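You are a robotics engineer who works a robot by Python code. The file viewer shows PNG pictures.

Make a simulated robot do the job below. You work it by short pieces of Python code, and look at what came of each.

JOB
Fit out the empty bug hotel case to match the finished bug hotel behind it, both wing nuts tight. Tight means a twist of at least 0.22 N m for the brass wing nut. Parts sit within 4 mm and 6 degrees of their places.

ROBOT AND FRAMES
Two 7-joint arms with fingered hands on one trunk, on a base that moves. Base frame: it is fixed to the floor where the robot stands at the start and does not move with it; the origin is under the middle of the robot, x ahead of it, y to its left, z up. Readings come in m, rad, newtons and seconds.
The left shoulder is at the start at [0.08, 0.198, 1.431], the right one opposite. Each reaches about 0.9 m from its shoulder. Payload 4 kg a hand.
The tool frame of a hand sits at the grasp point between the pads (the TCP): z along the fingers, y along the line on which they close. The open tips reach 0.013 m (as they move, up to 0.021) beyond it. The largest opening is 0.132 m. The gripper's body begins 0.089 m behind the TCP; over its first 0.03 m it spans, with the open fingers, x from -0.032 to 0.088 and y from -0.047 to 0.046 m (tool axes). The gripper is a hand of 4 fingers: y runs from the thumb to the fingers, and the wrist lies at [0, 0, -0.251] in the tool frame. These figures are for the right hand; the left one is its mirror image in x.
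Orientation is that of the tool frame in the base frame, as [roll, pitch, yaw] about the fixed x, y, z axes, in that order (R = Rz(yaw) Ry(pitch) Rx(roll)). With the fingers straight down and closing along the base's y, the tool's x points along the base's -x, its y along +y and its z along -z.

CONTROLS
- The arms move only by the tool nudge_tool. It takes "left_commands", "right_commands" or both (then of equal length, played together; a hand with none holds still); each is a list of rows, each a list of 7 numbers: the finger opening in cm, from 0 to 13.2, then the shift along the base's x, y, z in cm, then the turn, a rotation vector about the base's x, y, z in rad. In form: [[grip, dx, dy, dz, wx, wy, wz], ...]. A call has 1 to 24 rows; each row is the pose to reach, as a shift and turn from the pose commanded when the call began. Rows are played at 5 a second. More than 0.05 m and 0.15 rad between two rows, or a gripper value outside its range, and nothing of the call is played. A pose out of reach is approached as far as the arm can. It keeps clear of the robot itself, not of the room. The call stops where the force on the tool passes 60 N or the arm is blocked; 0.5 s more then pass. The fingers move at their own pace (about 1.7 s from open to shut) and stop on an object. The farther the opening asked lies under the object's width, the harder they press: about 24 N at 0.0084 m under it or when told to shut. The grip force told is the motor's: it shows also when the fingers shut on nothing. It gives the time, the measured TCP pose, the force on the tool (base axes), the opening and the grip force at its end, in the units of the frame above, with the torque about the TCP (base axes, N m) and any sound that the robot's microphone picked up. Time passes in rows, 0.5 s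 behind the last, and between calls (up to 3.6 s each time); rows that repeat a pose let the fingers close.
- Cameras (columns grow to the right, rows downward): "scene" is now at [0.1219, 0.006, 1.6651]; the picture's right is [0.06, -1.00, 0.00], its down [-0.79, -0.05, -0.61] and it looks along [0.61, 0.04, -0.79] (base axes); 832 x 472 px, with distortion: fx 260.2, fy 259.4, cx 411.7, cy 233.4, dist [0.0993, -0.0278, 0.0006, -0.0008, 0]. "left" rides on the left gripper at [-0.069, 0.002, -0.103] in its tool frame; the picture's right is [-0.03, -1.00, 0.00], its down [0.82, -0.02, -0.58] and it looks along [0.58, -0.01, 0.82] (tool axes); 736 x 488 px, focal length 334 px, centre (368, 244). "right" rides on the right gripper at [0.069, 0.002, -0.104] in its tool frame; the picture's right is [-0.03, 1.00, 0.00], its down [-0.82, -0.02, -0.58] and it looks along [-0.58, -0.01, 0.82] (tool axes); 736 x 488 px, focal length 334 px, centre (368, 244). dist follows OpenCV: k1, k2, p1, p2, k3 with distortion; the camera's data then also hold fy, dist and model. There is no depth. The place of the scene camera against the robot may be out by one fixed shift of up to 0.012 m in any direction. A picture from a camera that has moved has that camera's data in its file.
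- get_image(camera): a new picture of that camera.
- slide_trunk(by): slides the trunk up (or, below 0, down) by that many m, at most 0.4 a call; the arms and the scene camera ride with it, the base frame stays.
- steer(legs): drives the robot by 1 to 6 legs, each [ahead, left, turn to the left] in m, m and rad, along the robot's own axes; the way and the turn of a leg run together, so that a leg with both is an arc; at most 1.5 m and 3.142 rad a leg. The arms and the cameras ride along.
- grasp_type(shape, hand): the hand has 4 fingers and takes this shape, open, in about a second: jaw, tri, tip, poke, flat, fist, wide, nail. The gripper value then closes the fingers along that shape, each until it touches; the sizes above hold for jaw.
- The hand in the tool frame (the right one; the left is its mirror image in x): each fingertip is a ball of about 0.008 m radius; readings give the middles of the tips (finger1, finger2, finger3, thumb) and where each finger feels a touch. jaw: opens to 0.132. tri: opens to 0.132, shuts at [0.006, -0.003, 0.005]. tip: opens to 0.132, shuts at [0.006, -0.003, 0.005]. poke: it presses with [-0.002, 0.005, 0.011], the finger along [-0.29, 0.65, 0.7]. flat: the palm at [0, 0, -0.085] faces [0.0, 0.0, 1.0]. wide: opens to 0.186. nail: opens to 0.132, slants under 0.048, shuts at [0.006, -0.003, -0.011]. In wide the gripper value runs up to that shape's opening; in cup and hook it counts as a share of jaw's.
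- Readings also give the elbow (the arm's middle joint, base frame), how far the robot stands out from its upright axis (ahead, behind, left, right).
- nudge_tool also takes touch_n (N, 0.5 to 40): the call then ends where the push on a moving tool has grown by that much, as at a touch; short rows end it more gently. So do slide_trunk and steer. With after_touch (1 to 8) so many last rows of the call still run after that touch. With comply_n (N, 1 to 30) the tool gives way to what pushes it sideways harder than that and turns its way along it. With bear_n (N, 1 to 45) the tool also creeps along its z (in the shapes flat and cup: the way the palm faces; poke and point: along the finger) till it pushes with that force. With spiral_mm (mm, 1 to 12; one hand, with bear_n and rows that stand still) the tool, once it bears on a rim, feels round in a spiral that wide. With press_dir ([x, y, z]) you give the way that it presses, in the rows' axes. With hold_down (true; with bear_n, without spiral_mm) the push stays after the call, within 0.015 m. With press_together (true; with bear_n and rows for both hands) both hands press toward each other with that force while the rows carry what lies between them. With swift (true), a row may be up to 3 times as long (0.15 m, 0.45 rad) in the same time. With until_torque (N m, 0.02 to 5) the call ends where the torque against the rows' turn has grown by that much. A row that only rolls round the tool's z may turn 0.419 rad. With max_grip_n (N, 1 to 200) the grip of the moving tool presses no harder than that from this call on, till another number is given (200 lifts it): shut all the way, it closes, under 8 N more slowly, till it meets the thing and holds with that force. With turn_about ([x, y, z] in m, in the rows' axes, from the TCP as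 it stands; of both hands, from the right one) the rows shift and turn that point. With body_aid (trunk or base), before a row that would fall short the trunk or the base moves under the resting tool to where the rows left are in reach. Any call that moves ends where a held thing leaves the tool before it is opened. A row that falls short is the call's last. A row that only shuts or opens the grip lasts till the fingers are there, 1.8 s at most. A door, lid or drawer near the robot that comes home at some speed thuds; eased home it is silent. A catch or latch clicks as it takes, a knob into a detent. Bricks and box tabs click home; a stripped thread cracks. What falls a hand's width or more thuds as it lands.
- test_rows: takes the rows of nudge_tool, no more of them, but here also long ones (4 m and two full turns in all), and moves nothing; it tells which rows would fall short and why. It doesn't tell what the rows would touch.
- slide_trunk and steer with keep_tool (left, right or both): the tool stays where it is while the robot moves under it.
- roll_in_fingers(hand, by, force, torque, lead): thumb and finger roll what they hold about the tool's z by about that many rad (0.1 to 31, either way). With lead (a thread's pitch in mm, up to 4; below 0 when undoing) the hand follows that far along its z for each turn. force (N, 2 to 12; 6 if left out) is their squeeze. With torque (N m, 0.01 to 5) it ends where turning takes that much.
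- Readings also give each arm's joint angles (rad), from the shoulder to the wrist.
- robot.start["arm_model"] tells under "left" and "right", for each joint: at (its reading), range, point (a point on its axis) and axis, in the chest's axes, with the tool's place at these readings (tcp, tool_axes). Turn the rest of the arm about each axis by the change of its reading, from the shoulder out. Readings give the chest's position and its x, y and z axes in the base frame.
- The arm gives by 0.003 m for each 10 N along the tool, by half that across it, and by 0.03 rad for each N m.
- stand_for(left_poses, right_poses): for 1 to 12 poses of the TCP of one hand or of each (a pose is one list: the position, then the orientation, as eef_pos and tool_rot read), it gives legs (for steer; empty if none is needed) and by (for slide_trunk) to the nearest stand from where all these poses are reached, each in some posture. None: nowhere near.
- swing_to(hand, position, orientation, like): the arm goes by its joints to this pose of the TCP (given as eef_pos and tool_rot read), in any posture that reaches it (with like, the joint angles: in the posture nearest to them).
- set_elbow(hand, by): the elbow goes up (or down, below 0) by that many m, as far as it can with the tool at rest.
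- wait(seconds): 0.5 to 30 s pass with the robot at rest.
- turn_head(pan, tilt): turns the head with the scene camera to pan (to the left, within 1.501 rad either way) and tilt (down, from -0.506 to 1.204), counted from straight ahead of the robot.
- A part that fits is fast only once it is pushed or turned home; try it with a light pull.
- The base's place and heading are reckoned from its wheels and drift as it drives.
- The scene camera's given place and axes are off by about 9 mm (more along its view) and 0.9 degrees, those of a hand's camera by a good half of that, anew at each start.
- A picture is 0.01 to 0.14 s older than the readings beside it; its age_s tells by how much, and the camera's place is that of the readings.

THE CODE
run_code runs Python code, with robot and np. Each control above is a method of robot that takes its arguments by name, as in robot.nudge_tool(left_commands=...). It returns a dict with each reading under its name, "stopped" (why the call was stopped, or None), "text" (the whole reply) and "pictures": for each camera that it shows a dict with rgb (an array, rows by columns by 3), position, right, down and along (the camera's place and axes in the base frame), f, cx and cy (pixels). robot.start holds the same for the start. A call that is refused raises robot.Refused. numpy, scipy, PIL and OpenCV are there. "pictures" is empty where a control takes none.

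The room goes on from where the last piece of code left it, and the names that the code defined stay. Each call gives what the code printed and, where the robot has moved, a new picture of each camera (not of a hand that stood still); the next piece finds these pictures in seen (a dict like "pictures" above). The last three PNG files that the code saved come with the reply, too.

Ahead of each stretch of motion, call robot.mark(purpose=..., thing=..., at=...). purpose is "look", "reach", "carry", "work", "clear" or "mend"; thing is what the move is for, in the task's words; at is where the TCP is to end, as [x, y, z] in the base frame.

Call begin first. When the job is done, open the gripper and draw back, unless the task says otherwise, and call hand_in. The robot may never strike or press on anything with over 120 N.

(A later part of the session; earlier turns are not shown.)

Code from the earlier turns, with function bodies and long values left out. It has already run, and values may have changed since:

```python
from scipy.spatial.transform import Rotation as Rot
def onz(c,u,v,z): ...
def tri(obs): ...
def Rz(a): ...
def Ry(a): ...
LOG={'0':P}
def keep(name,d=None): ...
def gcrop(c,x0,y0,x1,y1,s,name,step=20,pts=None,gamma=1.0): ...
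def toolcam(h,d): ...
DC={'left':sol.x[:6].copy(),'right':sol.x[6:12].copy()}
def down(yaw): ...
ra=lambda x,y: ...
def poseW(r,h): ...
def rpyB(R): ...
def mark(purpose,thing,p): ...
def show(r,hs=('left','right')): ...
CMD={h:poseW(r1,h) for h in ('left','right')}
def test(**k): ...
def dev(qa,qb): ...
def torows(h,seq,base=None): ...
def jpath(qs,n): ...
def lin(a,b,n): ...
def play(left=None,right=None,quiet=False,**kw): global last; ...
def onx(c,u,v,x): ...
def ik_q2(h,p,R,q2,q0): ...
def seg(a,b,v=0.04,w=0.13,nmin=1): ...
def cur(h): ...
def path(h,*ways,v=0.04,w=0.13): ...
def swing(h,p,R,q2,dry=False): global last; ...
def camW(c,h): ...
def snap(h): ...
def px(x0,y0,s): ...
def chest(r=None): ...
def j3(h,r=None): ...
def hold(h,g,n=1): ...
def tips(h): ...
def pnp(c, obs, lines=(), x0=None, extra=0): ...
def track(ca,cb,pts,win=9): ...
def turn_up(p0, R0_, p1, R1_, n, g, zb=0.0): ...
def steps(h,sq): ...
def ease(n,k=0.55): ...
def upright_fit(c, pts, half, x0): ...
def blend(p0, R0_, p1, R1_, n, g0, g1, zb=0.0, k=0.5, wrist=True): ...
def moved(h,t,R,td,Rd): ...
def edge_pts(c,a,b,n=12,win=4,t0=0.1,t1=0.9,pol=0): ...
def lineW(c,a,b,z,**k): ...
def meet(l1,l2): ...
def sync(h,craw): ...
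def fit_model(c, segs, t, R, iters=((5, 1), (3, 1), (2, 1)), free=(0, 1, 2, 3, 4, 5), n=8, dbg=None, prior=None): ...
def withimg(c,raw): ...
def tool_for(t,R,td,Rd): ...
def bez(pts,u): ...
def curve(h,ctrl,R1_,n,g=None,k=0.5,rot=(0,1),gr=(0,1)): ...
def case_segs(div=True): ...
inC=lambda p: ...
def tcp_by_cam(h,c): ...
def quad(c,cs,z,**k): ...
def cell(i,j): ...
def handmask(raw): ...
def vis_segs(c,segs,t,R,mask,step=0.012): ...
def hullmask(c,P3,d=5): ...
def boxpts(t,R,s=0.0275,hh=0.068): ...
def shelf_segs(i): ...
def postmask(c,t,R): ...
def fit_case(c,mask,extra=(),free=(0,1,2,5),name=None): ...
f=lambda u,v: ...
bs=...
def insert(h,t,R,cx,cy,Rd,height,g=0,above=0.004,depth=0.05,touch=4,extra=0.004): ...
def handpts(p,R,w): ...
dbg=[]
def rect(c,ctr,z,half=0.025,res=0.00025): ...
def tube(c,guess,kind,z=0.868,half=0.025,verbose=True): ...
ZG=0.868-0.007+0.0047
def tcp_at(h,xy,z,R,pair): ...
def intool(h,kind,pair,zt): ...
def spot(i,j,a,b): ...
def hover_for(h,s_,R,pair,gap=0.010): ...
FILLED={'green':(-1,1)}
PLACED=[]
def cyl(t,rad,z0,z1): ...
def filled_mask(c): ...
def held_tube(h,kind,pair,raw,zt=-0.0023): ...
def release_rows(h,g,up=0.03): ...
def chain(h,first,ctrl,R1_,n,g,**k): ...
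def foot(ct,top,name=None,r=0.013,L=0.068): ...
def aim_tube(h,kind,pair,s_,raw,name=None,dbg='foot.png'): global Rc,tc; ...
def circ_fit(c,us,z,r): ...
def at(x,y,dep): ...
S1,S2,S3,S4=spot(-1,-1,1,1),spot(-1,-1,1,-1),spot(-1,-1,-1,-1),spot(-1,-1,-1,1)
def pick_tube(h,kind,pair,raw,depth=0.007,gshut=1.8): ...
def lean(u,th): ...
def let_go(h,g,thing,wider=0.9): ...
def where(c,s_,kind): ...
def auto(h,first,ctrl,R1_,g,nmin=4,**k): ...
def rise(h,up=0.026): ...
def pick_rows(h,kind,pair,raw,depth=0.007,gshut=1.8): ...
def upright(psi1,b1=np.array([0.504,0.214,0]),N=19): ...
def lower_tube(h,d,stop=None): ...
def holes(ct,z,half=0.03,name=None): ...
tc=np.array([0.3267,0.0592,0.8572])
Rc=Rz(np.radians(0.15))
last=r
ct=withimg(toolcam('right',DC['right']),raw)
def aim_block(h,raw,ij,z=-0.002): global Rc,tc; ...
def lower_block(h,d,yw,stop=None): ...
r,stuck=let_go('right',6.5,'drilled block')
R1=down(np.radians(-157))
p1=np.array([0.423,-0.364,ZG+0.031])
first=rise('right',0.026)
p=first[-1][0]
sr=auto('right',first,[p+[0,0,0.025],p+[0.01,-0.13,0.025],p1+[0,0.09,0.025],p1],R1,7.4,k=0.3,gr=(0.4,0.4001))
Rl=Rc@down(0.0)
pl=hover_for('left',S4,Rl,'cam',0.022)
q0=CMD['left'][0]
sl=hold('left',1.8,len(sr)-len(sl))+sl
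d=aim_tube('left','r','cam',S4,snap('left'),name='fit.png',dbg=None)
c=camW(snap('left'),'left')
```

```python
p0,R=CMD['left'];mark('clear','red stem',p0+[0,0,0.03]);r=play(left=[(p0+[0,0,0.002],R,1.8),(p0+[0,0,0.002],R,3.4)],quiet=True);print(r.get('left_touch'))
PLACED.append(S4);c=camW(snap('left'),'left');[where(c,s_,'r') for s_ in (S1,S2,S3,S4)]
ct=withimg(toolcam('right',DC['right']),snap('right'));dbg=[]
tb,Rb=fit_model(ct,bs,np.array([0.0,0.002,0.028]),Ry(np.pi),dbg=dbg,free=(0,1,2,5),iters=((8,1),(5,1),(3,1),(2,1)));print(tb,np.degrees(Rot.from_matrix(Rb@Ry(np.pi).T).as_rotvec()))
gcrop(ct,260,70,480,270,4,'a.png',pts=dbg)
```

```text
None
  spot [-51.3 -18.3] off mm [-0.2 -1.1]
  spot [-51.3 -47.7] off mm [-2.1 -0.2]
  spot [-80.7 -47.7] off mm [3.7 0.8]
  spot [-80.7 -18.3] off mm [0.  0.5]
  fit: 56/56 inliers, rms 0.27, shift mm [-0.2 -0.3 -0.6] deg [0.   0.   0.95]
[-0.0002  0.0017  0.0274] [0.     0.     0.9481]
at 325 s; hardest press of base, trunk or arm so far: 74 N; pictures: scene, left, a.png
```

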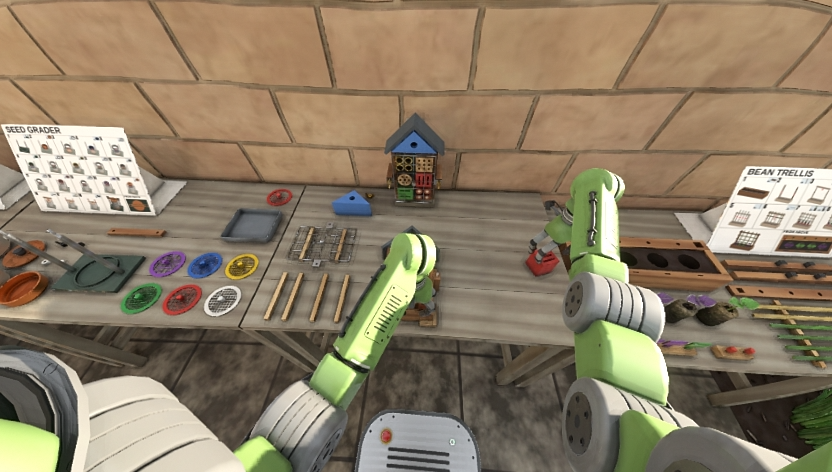

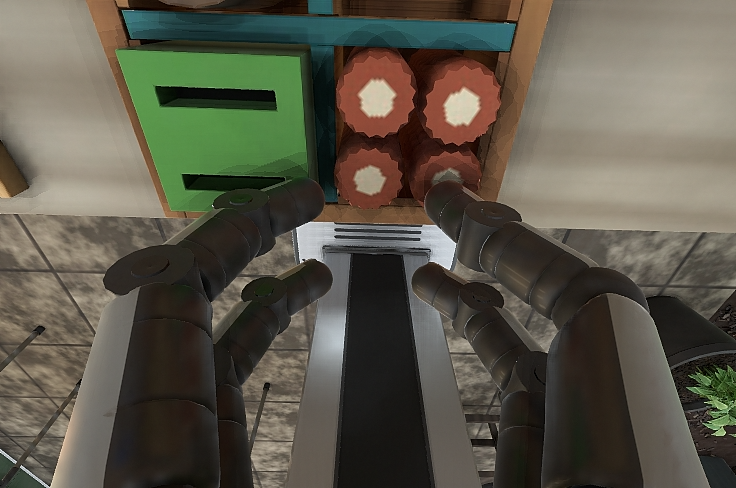

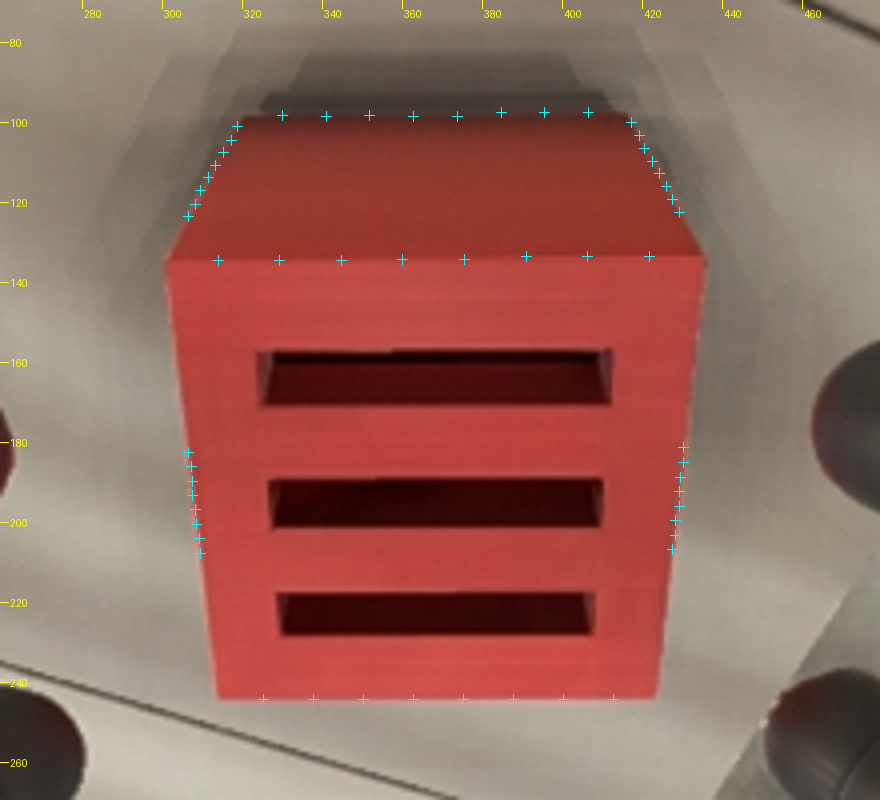

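```python
q0,R=CMD['right'];pq=q0+R@[tb[0],tb[1],0]-[0,0,0.0274+0.005-0.0047];R=R@Rz(np.radians(0.9))
sr=[(pq+[0,0,0.019],R,7.4),(pq+[0,0,0.008],R,7.4),(pq,R,7.4)]+[(pq,R,4.5)]*2
first=[(CMD['left'][0]+[0,0,0.012],CMD['left'][1],3.4)];p=first[-1][0];pw=np.array([0.44,0.297,0.915])
sl=auto('left',first,[p+[0.005,0.01,0.025],[0.29,0.18,0.94],pw+[-0.04,-0.02,0.01],pw],down(np.radians(90)),7.8,k=0.25,gr=(0.5,0.5001));print(len(sl));test(left=sl)
mark('reach','red block',pq);r=play(left=sl,right=sr,max_grip_n=15);print(j3('left'))
```

```text
15
every row is in reach
left fingertips at the last pose, as now bent (base frame): [[0.7, 0.484, 0.909], [0.712, 0.45, 0.91], [0.759, 0.464, 0.91], [0.748, 0.499, 0.909]]
--
  left off mm [-0.2  0.1 -1.2] mrad [-1.  -0.6  0.8]
  right off mm [0.1 1.6 0.3] mrad [-0.4 -3.4 -2.7]
t 329.2 stopped: None chest [-0.1721  0.0029  1.3382]
  left [0.4398 0.2971 0.9138] z [ 0.001 -0.001 -1.   ] y [-1.    -0.001 -0.001] w 0.0765 gf 0.0 F [0.2 0.3 0. ] T [-0.    0.02  0.  ] q [ 0.19  0.42  0.67  0.7   2.35  2.22 -0.97]
  right [ 0.4236 -0.364   0.8693] z [ 0.003 -0.    -1.   ] y [ 0.374 -0.928  0.002] w 0.0515 gf 15.0 F [-1.2 -0.5 -0.2] T [-0.01 -0.01 -0.01] q [ 0.31  0.43  0.75  0.4   0.62 -1.92  1.49]
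  > right_touch: [[0.0183, 0.028, 0.0056], [-0.0184, 0.0282, 0.005], [-0.018, -0.028, 0.0057], [0.0176, -0.0275, 0.0054]]
  > left joints allow a turn about the tool's z of: [2.094, -4.014]
  > right joints allow a turn about the tool's z of: [1.571, -4.538]
  > hardest press of base, trunk or arm so far: 74 N
  > stops so far: 2
[ 0.146   0.21   -0.1529]
at 329 s; hardest press of base, trunk or arm so far: 74 N; pictures: scene, right, left
```

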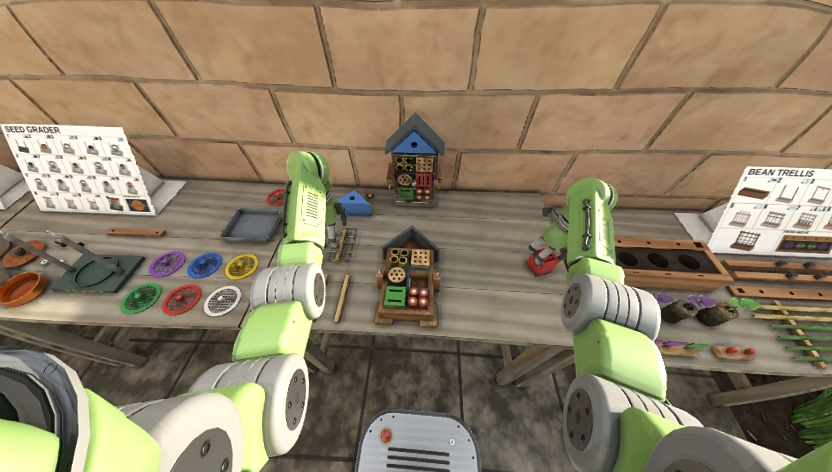

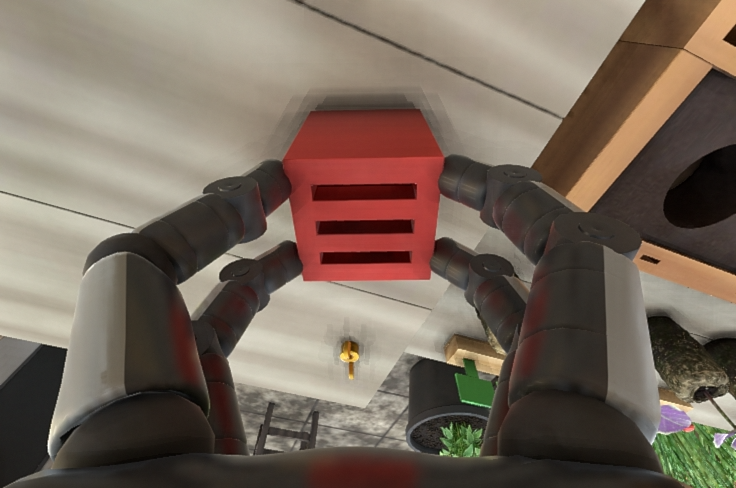

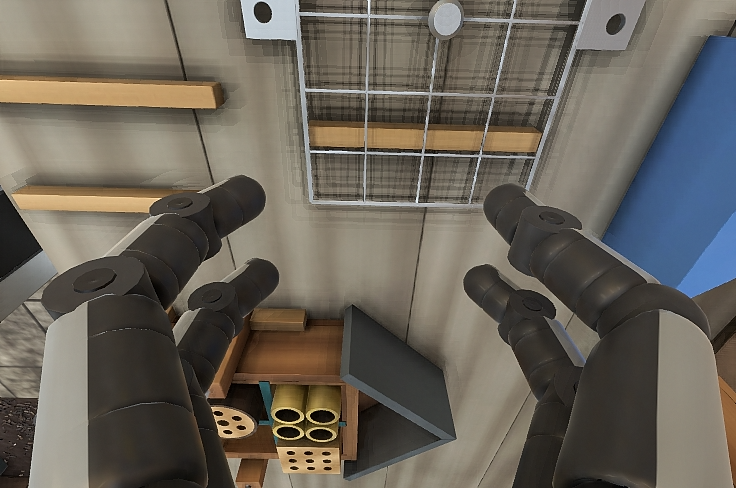

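```python
keep('mesh_view');Rr=Rc@down(np.radians(-90));pr=cell(0,-1)+[0,0,0.028+0.068];q0=CMD['right'][0]
sr=auto('right',[],[q0+[0,0,0.075],q0+[-0.01,0.06,0.125],[0.36,-0.1,0.995],pr+[0.003,0,0.04],pr],Rr,4.5,nmin=16,rot=(0.1,0.8))
for s_ in sr: print((s_[0]-[0,0,0.068]).round(3),end=' ')
test(right=sr)
```

```text
[ 0.423 -0.365  0.813] [ 0.423 -0.363  0.825] [ 0.422 -0.358  0.837] [ 0.42  -0.35   0.851] [ 0.418 -0.337  0.865] [ 0.413 -0.318  0.878] [ 0.407 -0.29   0.891] [ 0.398 -0.255  0.902] [ 0.388 -0.213  0.91 ] [ 0.377 -0.168  0.915] [ 0.366 -0.123  0.917] [ 0.355 -0.082  0.917] [ 0.346 -0.048  0.915] [ 0.339 -0.021  0.911] [ 0.334 -0.002  0.906] [0.331 0.01  0.901] [0.328 0.018 0.895] [0.327 0.022 0.889] [0.326 0.023 0.883] every row is in reach
right fingertips at the last pose, as now bent (base frame): [[0.726, 0.208, 0.946], [0.736, 0.173, 0.946], [0.673, 0.155, 0.946], [0.663, 0.189, 0.946]]
--
at 329 s; hardest press of base, trunk or arm so far: 74 N; pictures: scene
```

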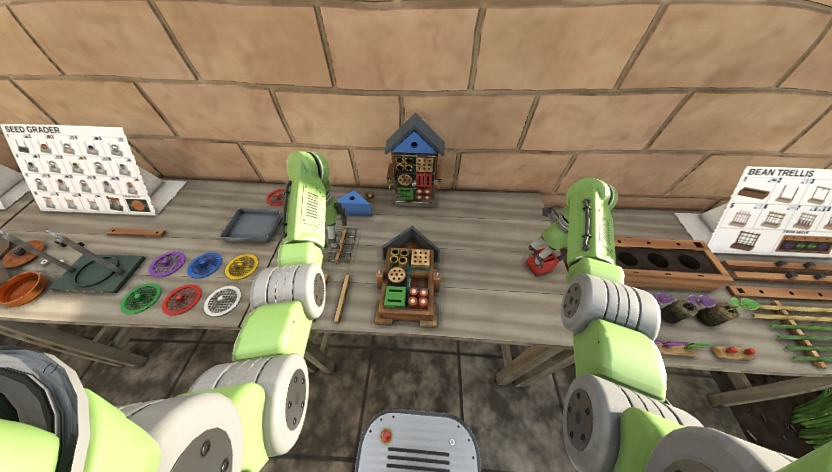

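```python
mark('carry','red block',pr-[0,0,0.06]);r=play(right=sr)
d,tw,bw,yw=aim_block('right',snap('right'),(0,-1),z=0.0)
```

```text
right off mm [ 0.7 -0.3  0.1] mrad [ 8.  -2.6 -2.4]
t 333.9 stopped: None chest [-0.1727  0.0031  1.3358]
  right [0.3268 0.0227 0.9515] z [ 0.003  0.008 -1.   ] y [ 1.    -0.004  0.003] w 0.0514 gf 15.2 F [-0.   0.2 -0.9] T [-0.05 -0.02 -0.02] q [-0.48 -0.02  1.33  0.53  0.85 -2.31  1.33]
  > right_touch: [[0.0179, 0.0282, 0.0053], [-0.0185, 0.0279, 0.0054], [-0.0179, -0.0283, 0.0044], [0.0183, -0.0282, 0.0053]]
  > right joints allow a turn about the tool's z of: [1.745, -4.712]
  > hardest press of base, trunk or arm so far: 74 N
  > stops so far: 2
  fit: 56/56 inliers, rms 0.30, shift mm [ 0.7  0.4 -0.2] deg [ 0.38 -0.21  0.55]
  in hand [ 0.6684  0.3737 -0.2207]
  fit: 48/48 inliers, rms 0.27, shift mm [-1.2  0.1  4. ] deg [0.   0.   0.35]
  case [0.325  0.0562 0.8594] 0.27
  foot to go [ -2.   -0.2 -23.9] top [-2.2  0.1] yaw off -1.0
at 334 s; hardest press of base, trunk or arm so far: 74 N; pictures: scene, right, fit.png, a.png
```

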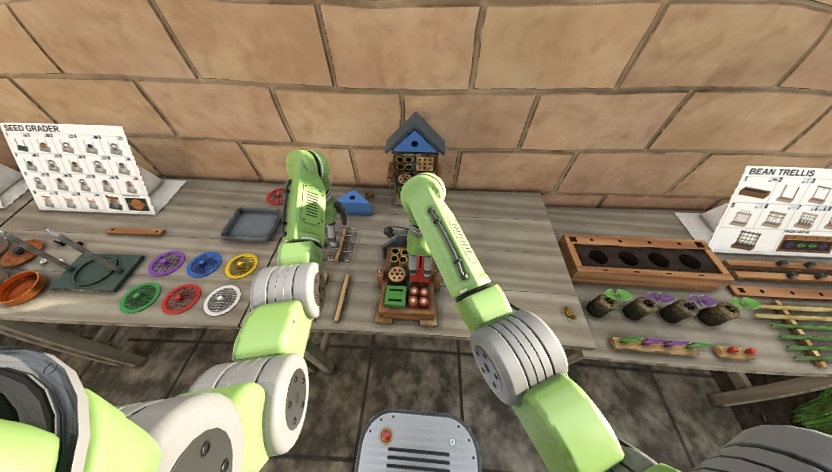

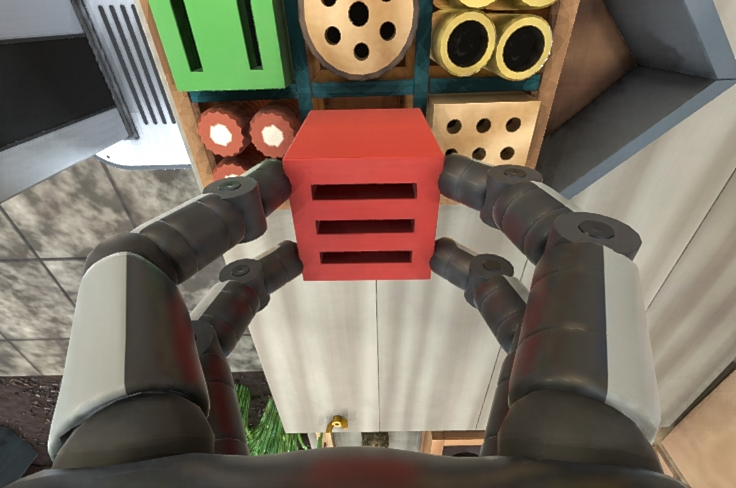

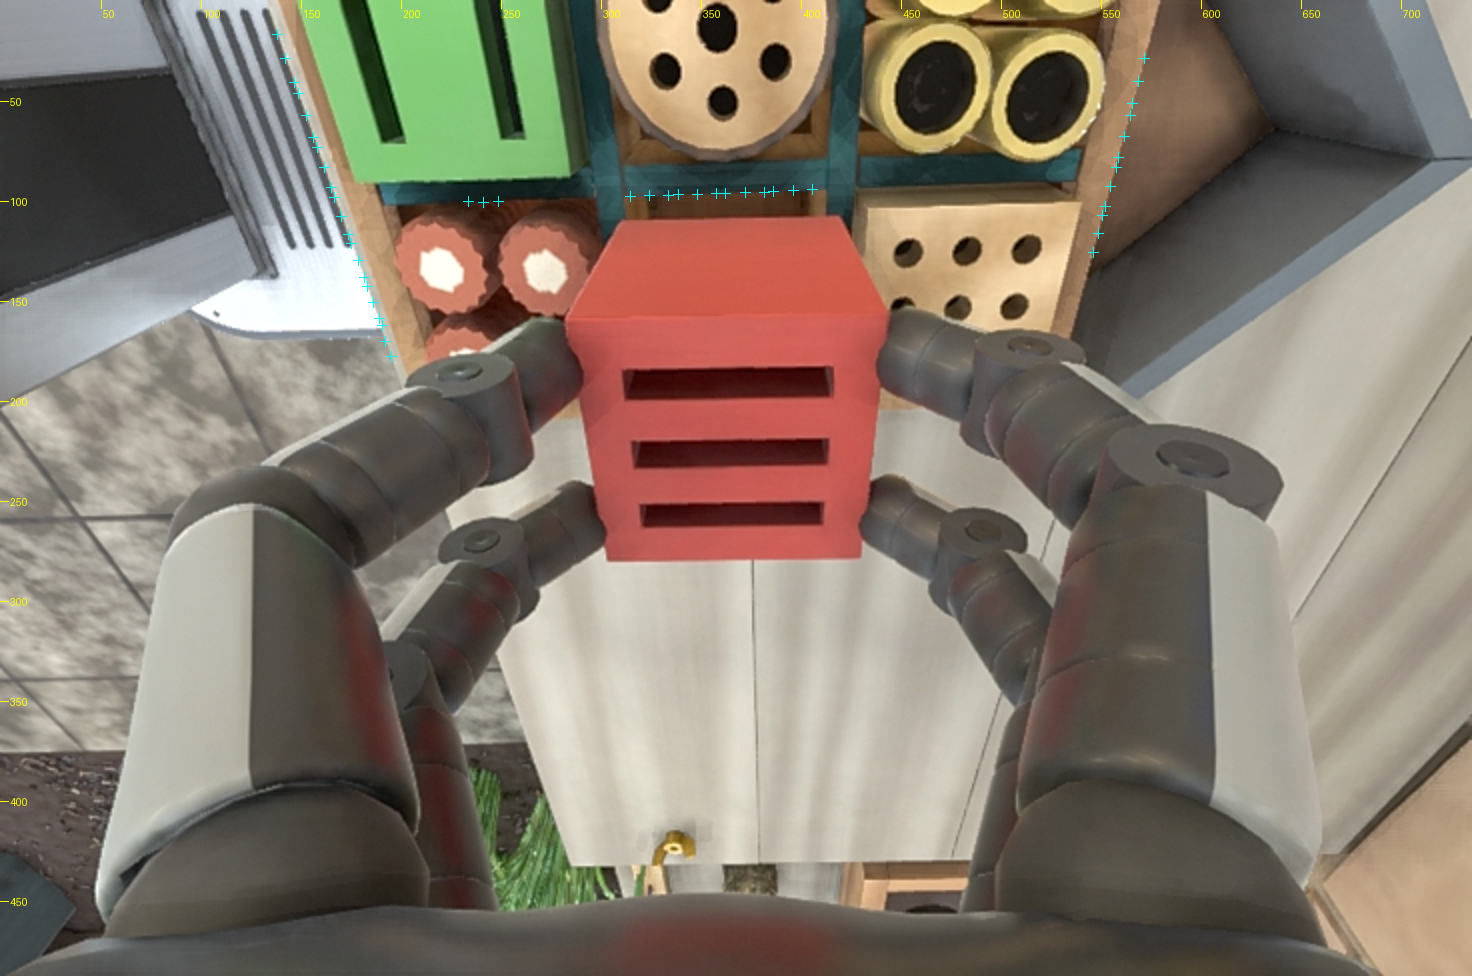

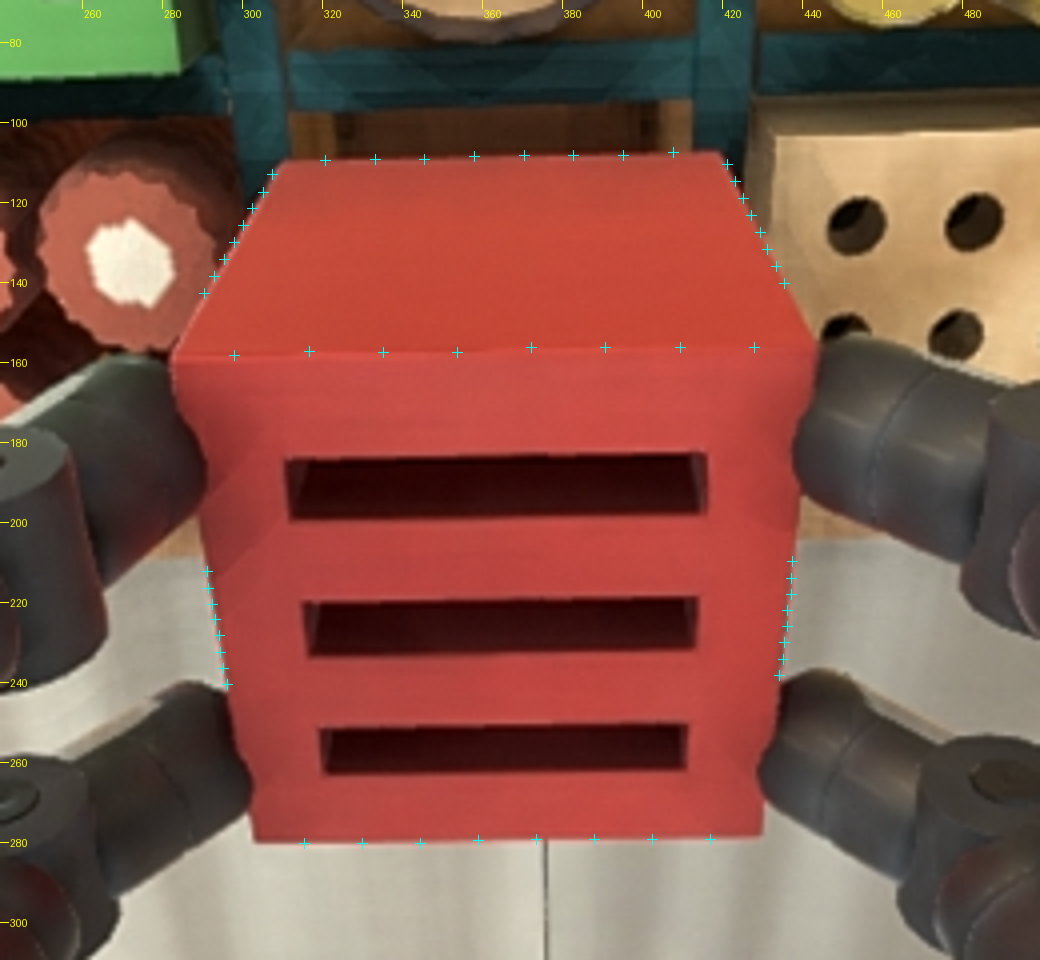

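```python
keep('red_hover');c=camW(snap('right'),'right');print(onz(c,312,100,tc[2]),onz(c,412.5,98,tc[2]),bw)
lower_block('right',d,yw,stop=0.0145)
```

```text
[0.2977 0.051  0.8594] [0.3546 0.0503 0.8594] [0.3272 0.0233 0.8833]
  right off mm [ 1.   0.5 -1. ] mrad [ 7.  -0.5  0.2]
t 336.7 stopped: None chest [-0.1727  0.003   1.3358]
  right [0.3251 0.0233 0.8911] z [ 0.     0.007 -1.   ] y [1.    0.016 0.001] w 0.0514 gf 15.1 F [-0.   0.5 -1.9] T [ 0.04 -0.02 -0.03] q [-0.48 -0.02  1.18  0.57  0.74 -2.13  1.2 ]
  > right_touch: [[0.0179, 0.0285, 0.0046], [-0.0181, 0.0275, 0.0054], [-0.018, -0.0277, 0.0054], [0.0174, -0.0282, 0.0052]]
  > right joints allow a turn about the tool's z of: [1.92, -4.538]
  > hardest press of base, trunk or arm so far: 74 N
  > stops so far: 2
  under the rim by 36.5 mm
at 337 s; hardest press of base, trunk or arm so far: 74 N; pictures: scene, right
```

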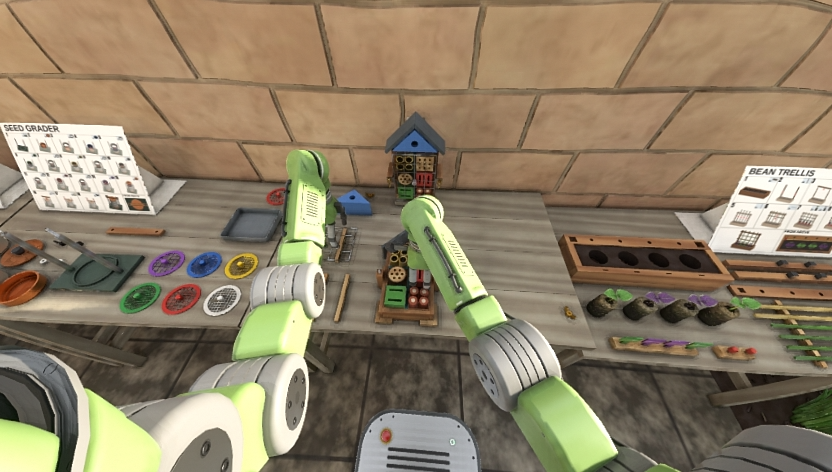

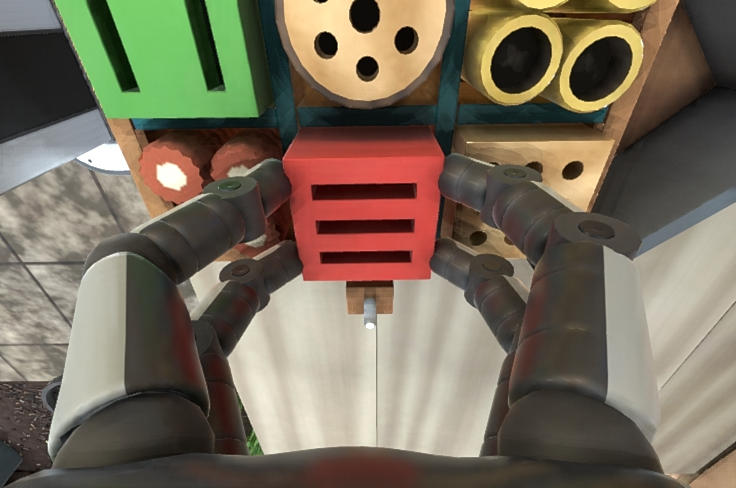

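```python
r,stuck=let_go('right',6.7,'red block');assert not stuck
FILLED['red']=(0,-1)
ct=withimg(toolcam('right',DC['right']),snap('right'));tb,Rb=fit_model(ct,bs[:4],np.array([0.0,0.0,0.014]),Ry(np.pi),free=(0,1,2,5),iters=((6,1),(3,1),(2,1)));print(tb)
c1=camW(LOG['S4_hover']['right'],'right');c2=camW(LOG['mesh_view']['right'],'right')
gcrop(c2,325,325,380,390,12,'a.png',step=10);gcrop(c1,325,300,380,365,12,'b.png',step=10)
```

```text
touch None [[0.0184, 0.0407, 0.0049], [-0.0178, 0.0409, 0.0052], [-0.0185, -0.0409, 0.0053], [0.0177, -0.0403, 0.0049]]
  fit: 31/32 inliers, rms 0.22, shift mm [2.8 0.1 0. ] deg [0.   0.   0.59]
[0.0028 0.0001 0.014 ]
at 338 s; hardest press of base, trunk or arm so far: 74 N; pictures: scene, right, a.png, b.png
```

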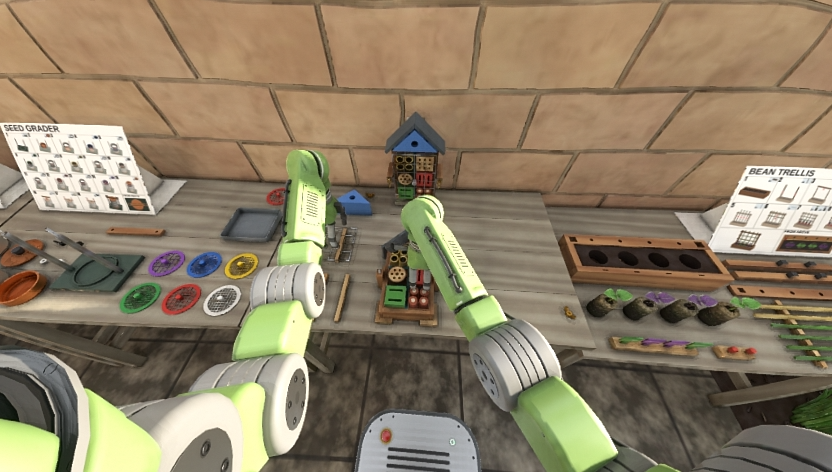

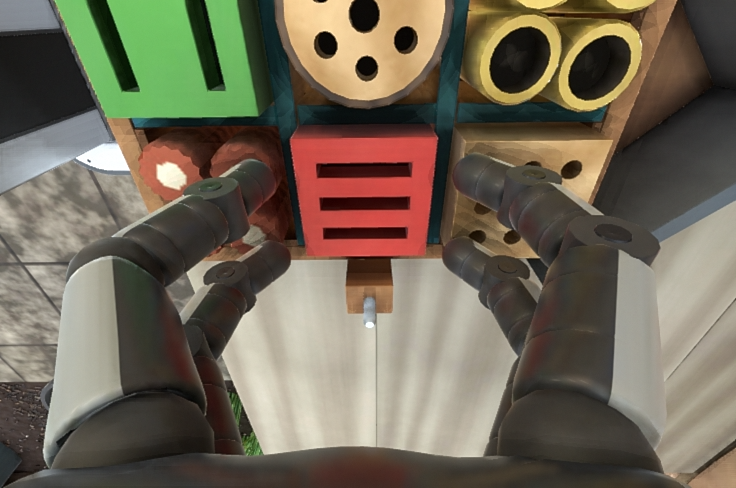

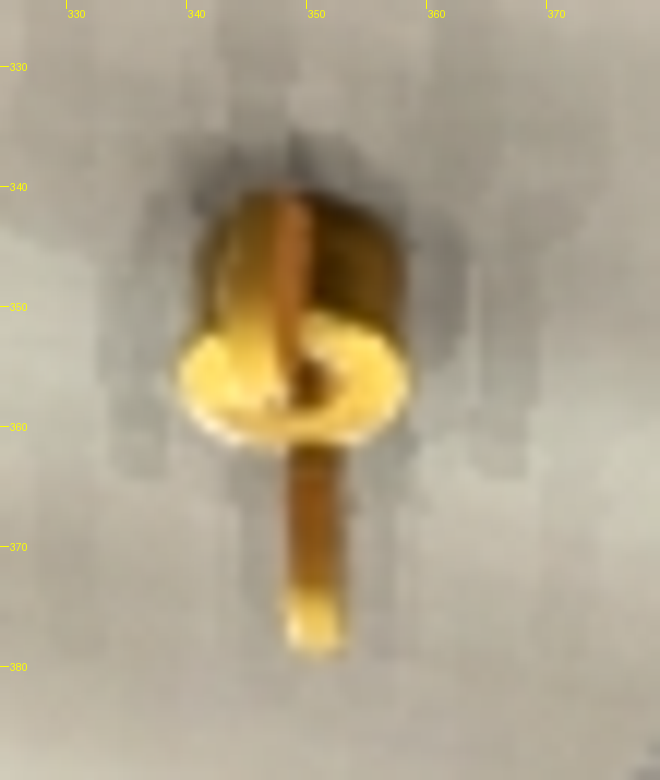

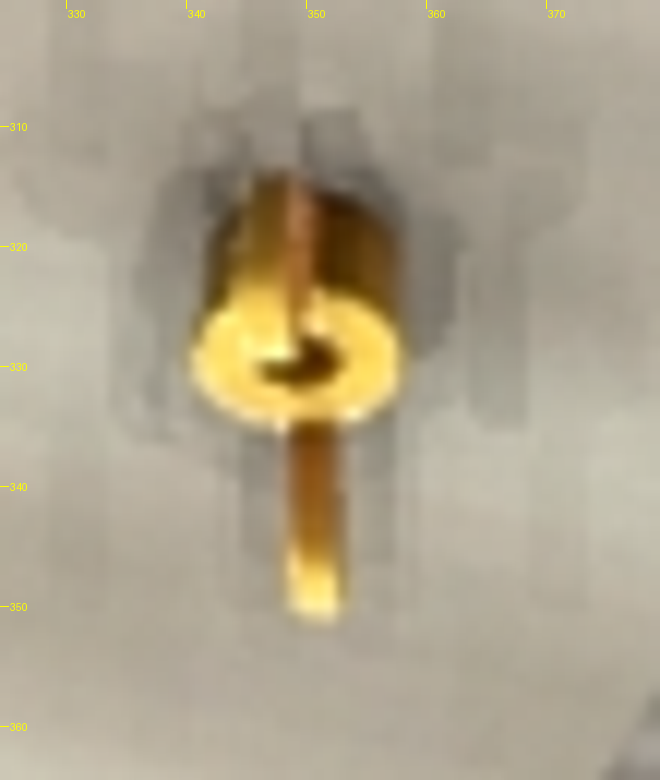

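```python
c3=camW(LOG['S2_hover']['right'],'right');c4=camW(LOG['upright']['left'],'left')
gcrop(c3,410,392,455,432,16,'a.png',step=10)
c5=camW(LOG['r1_hover']['left'],'left');gcrop(c5,520,305,580,355,12,'b.png',step=10)
for z in (0.810,0.812,0.815): print(z,onz(c2,349,356,z),onz(c1,349.3,329.5,z),onz(c3,432,411.5,z))
print(onz(c2,349,340,0.8),[onz(c2,350.5,376,z) for z in (0.82,0.825)])
print((onz(c2,349,356,0.812)-c2['position'])@c2['along']*19.3/334)
```

```text
0.81 [ 0.2705 -0.4069  0.81  ] [ 0.2682 -0.4069  0.81  ] [ 0.2692 -0.3994  0.81  ]
0.812 [ 0.2731 -0.4061  0.812 ] [ 0.2704 -0.4062  0.812 ] [ 0.2694 -0.3956  0.812 ]
0.815 [ 0.277 -0.405  0.815] [ 0.2737 -0.4052  0.815 ] [ 0.2696 -0.39    0.815 ]
[ 0.2773 -0.4041  0.8   ] [array([ 0.2596, -0.4123,  0.82  ]), array([ 0.2669, -0.4101,  0.825 ])]
0.015377912463807337
at 338 s; hardest press of base, trunk or arm so far: 74 N; pictures: a.png, b.png
```

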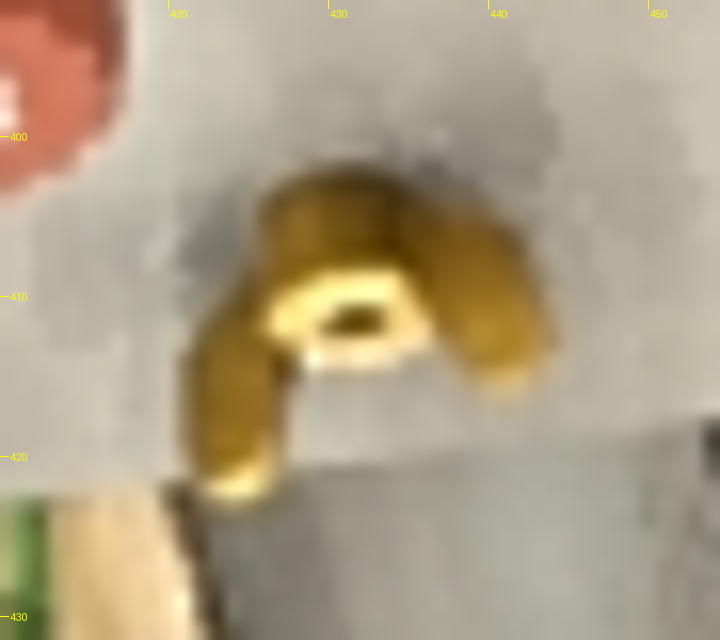

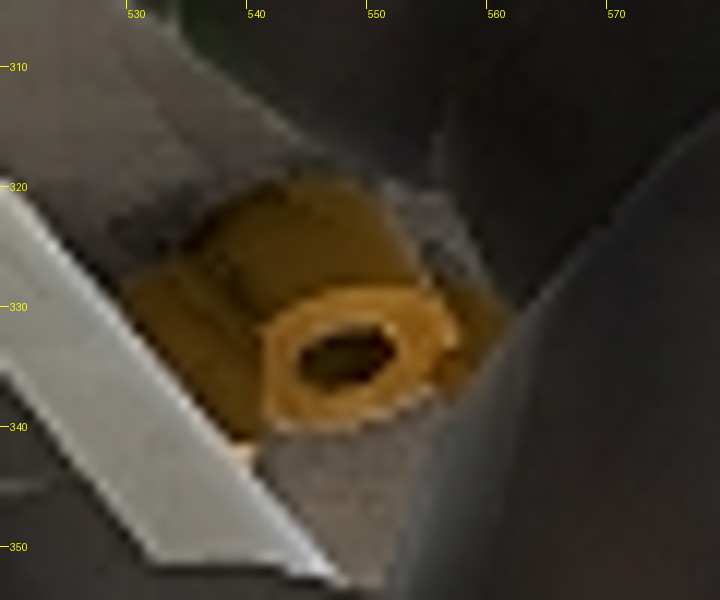

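```python
R1=down(np.radians(23));p1=np.array([0.2695,-0.4068,0.848]);first=rise('right',0.022);p=first[-1][0]
sr=auto('right',first,[p+[0,-0.005,0.025],[0.32,-0.15,0.94],p1+[0.02,0.05,0.07],p1],R1,2.6,k=0.3,rot=(0.03,0.97));print(len(sr));test(right=sr)
mark('reach','wing nut',p1);r=play(right=sr);print(j3('right'))
ct=withimg(toolcam('right',DC['right']),snap('right'));gcrop(ct,310,130,420,260,8,'a.png',step=10)
```

```text
21
every row is in reach
right fingertips at the last pose, as now bent (base frame): [[0.728, -0.227, 0.843], [0.755, -0.204, 0.842], [0.807, -0.267, 0.842], [0.779, -0.29, 0.843]]
--
  right off mm [ 0.7 -3.2 -0.5] mrad [ 2.3  6.4 -0.8]
t 342.6 stopped: None chest [-0.1738  0.0014  1.3343]
  right [ 0.2702 -0.41    0.8475] z [-0.006  0.002 -1.   ] y [-0.39   0.921  0.005] w 0.0259 gf 0.0 F [-0.2  0.4 -0.2] T [-0.   -0.01 -0.01] q [ 0.52 -0.09  0.78  1.12  0.83 -2.29 -1.66]
  > right joints allow a turn about the tool's z of: [4.887, -1.396]
  > hardest press of base, trunk or arm so far: 74 N
  > stops so far: 2
[ 0.0657 -0.1904 -0.1671]
at 343 s; hardest press of base, trunk or arm so far: 74 N; pictures: scene, right, a.png
```

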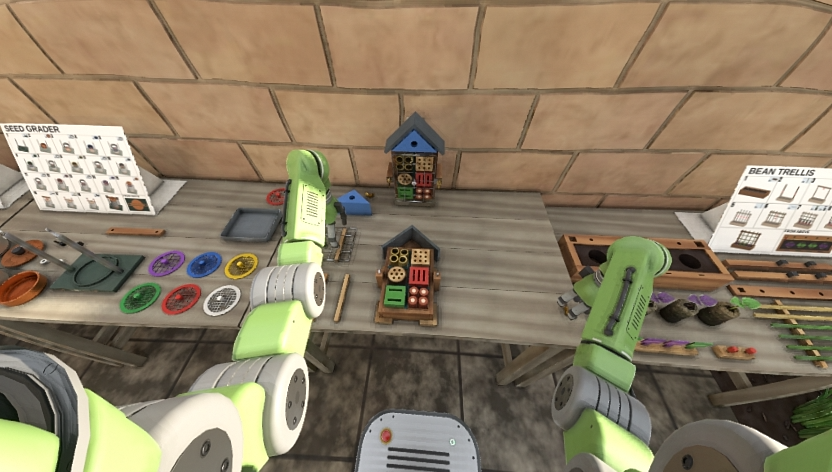

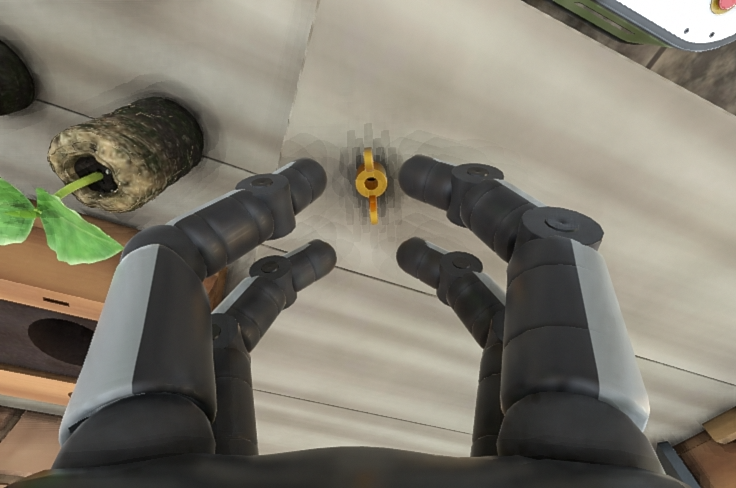

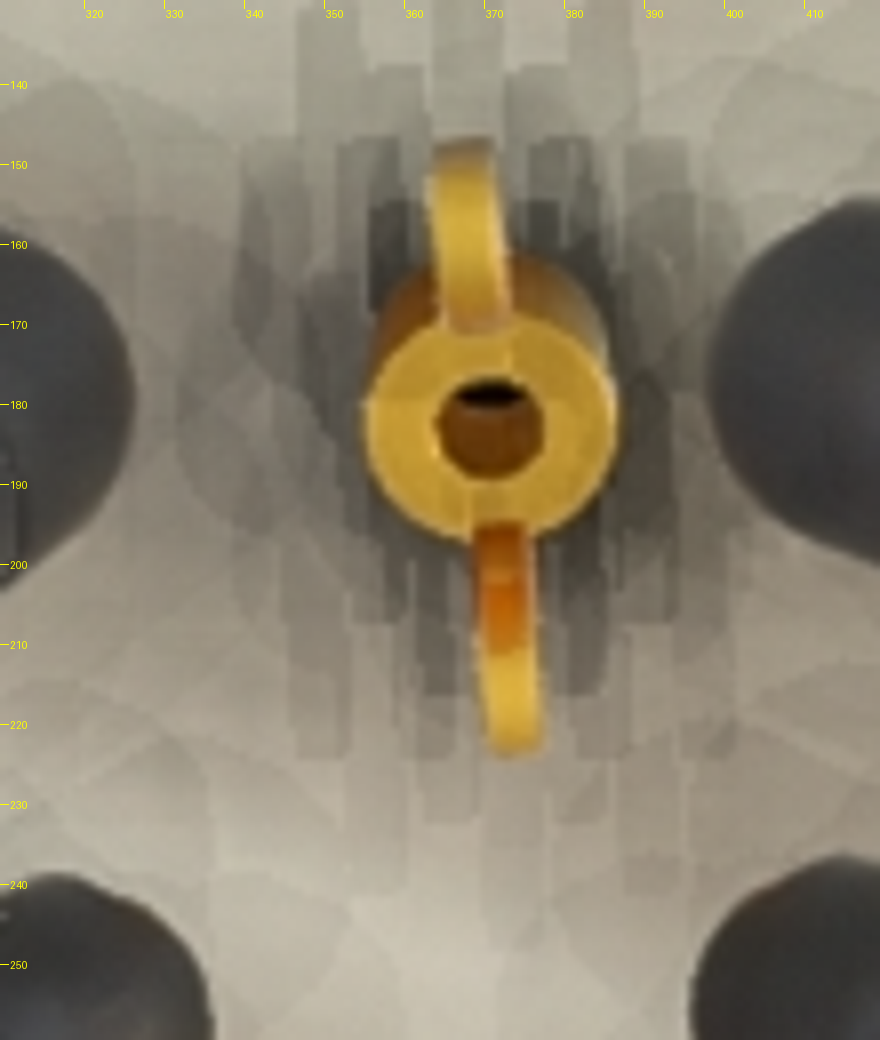

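```python
keep('nutR');pt,Rt=tcp_by_cam('right',camW(seen['right'],'right'));print(pt,CMD['right'][0])
for hz in (0.009,0.010,0.011):
    z=0.8475-0.8-hz;m=onz(ct,370.7,183,z);print(hz,m*1000,'dia',np.linalg.norm(onz(ct,355,182.5,z)-onz(ct,386.5,182,z))*1000)
for hz in (0.012,0.015,0.018,0.021):
    z=0.8475-0.8-hz;print(hz,onz(ct,367.3,146.7,z)*1000,onz(ct,373.8,223.5,z)*1000)
print('hub foot near edge',onz(ct,371,161,0.0475)*1000)
cW=camW(seen['right'],'right');print(tri([cW,c2,c1],[(370.7,183),(349,356),(349.3,329.5)]) if True else '')
```

```text
[ 0.2695 -0.4096  0.8475] [ 0.2695 -0.4068  0.848 ]
0.009 [ 0.6218  2.754  38.5   ] dia 15.1283110080998
0.01 [ 1.0859  2.7614 37.5   ] dia 15.025995715701185
0.011 [ 1.55    2.7688 36.5   ] dia 14.923680423302573
0.012 [19.4204  1.6711 35.5   ] [-20.4191   3.8477  35.5   ]
0.015 [20.4521  1.7162 32.5   ] [-18.5623   3.8477  32.5   ]
0.018 [21.4839  1.7614 29.5   ] [-16.7055   3.8478  29.5   ]
0.021 [22.5156  1.8065 26.5   ] [-14.8487   3.8478  26.5   ]
hub foot near edge [ 8.1315  3.0996 47.5   ]
Traceback (most recent call last):
  File "code179", line 7, in <module>
    cW=camW(seen['right'],'right');print(tri([cW,c2,c1],[(370.7,183),(349,356),(349.3,329.5)]) if True else '')
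                                         ~~~^^^^^^^^^^^^^^^^^^^^^^^^^^^^^^^^^^^^^^^^^^^^^^^^^^
TypeError: tri() takes 1 positional argument but 2 were given
at 343 s; hardest press of base, trunk or arm so far: 74 N; pictures: none, as the robot has not moved
```

```python
q0,R=CMD['right'];pq=q0+R@[0.0007,0.0027,0]-[0,0,0.8475-0.818];R=R@Rz(np.radians(-3.2))
sr=[(pq+[0,0,0.019],R,2.6),(pq+[0,0,0.008],R,2.6),(pq,R,2.6)]+[(pq,R,0)]*3
mark('reach','wing nut',pq);r=play(right=sr,max_grip_n=12);print(r['right_fingertips'])
ct=withimg(toolcam('right',DC['right']),snap('right'));gcrop(ct,300,140,430,300,6,'a.png',step=10)
```

```text
right off mm [ 0.6  0.4 -1.3] mrad [ 0.6  7.  -7.7]
t 346.0 stopped: None chest [-0.1736  0.0016  1.3343]
  right [ 0.2684 -0.4042  0.8172] z [-0.007  0.001 -1.   ] y [-0.435  0.901  0.004] w 0.0 gf 8.3 F [ 0.2 -0.3 -1.2] T [-0.01  0.    0.01] q [ 0.52 -0.08  0.7   1.13  0.76 -2.18 -1.78]
  > left_mean force: [-0.14, -0.09, -0.2]
  > right_mean force: [-0.01, -0.11, 0.27]
  > right_touch: [[0.0185, 0.0037, 0.0036], [-0.0168, -0.0006, 0.0042], [-0.0151, -0.0028, 0.0039], [0.0175, -0.0001, 0.0043]]
  > right joints allow a turn about the tool's z of: [4.887, -1.222]
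  > hardest press of base, trunk or arm so far: 74 N
  > stops so far: 2
[[0.0172, 0.0092, 0.005], [-0.0183, 0.0053, 0.0054], [-0.018, -0.008, 0.0035], [0.0195, -0.0055, 0.0049]]
at 346 s; hardest press of base, trunk or arm so far: 74 N; pictures: scene, right, a.png
```

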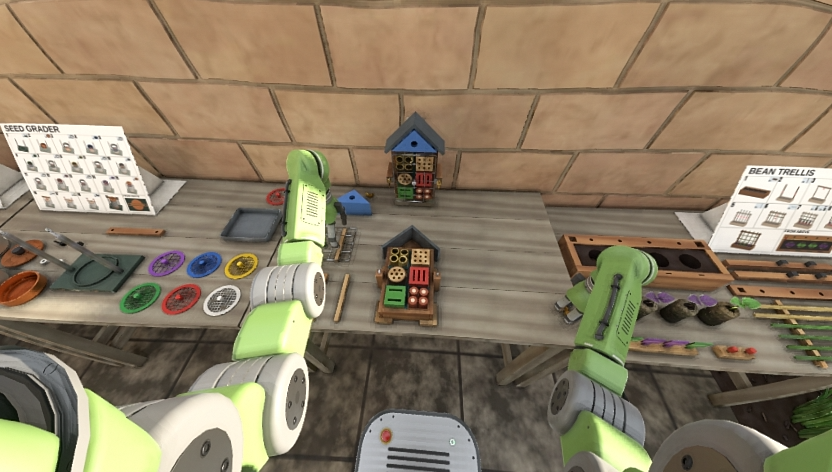

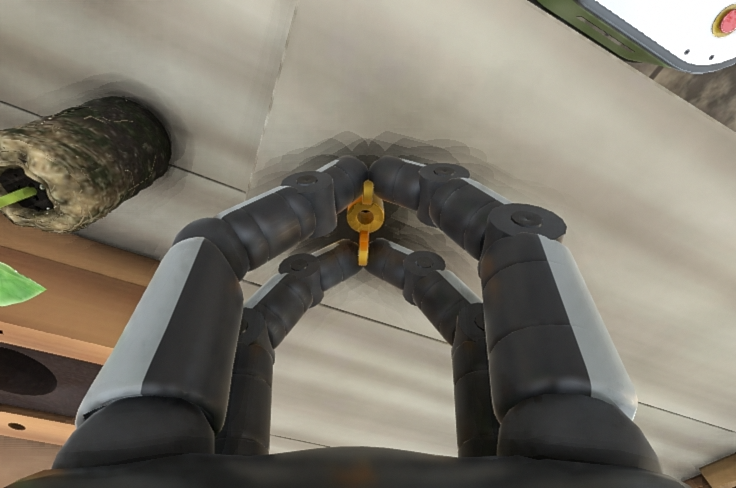

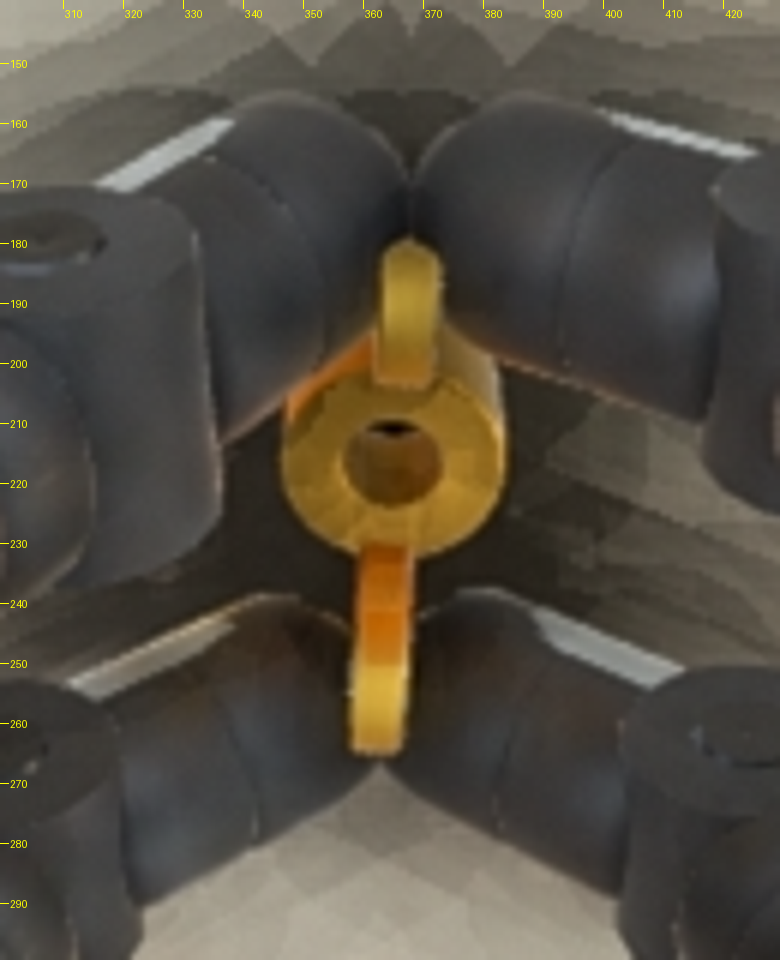

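```python
c5=camW(LOG['r1_hover']['left'],'left');c6=camW(LOG['mishap_r2']['left'],'left');c7=camW(LOG['upright']['left'],'left')
gcrop(c5,436,200,736,420,4,'a.png');gcrop(c6,300,310,560,488,4,'b.png')
print('far edge',[onz(c5,*u,0.8).round(3) for u in [(30,357),(470,364),(580,364)]])
print('nutL',[onz(c5,548,334,z).round(4) for z in (0.809,)])
for xc in (0.03,0.06):
    sh=np.array([xc+0.1736,0,0]);print('chest',xc)
    for nm,ps in [('mesh',[((0.47,0.37,0.84),135),((0.42,0.2,0.94),80),((0.326,0.057,0.94),45),((0.326,0.057,0.90),45)]),('nut',[((0.726,0.248,0.85),120),((0.726,0.248,0.818),120)])]:
        print(nm);test(left=[(np.array(p_)-sh,down(np.radians(a_)),3) for p_,a_ in ps])
```

```text
far edge [array([ 0.781, -0.213,  0.8  ]), array([0.782, 0.194, 0.8  ]), array([0.779, 0.298, 0.8  ])]
nutL [array([0.7269, 0.2455, 0.809 ])]
chest 0.03
mesh
every row is in reach
left fingertips at the last pose, as now bent (base frame): [[0.461, 0.193, 0.895], [0.444, 0.16, 0.895], [0.526, 0.116, 0.895], [0.543, 0.148, 0.895]]
--
nut
left hand would fall short: row 1, 2 (row 1: the arm is stretched; short by 0.015 m and 0.07 rad; the last pose is in reach with the trunk moved by -0.1 m; with body_aid the robot looks for a place from which the rows are in reach)
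left fingertips at the last pose, as now bent (base frame): [[0.777, 0.429, 0.813], [0.804, 0.405, 0.813], [0.868, 0.473, 0.813], [0.842, 0.497, 0.813]]
--
chest 0.06
mesh
every row is in reach
left fingertips at the last pose, as now bent (base frame): [[0.432, 0.184, 0.895], [0.416, 0.152, 0.895], [0.497, 0.107, 0.895], [0.514, 0.139, 0.895]]
--
nut
every row is in reach
left fingertips at the last pose, as now bent (base frame): [[0.748, 0.421, 0.813], [0.775, 0.397, 0.813], [0.839, 0.464, 0.813], [0.813, 0.489, 0.813]]
--
at 346 s; hardest press of base, trunk or arm so far: 74 N; pictures: scene, a.png, b.png
```

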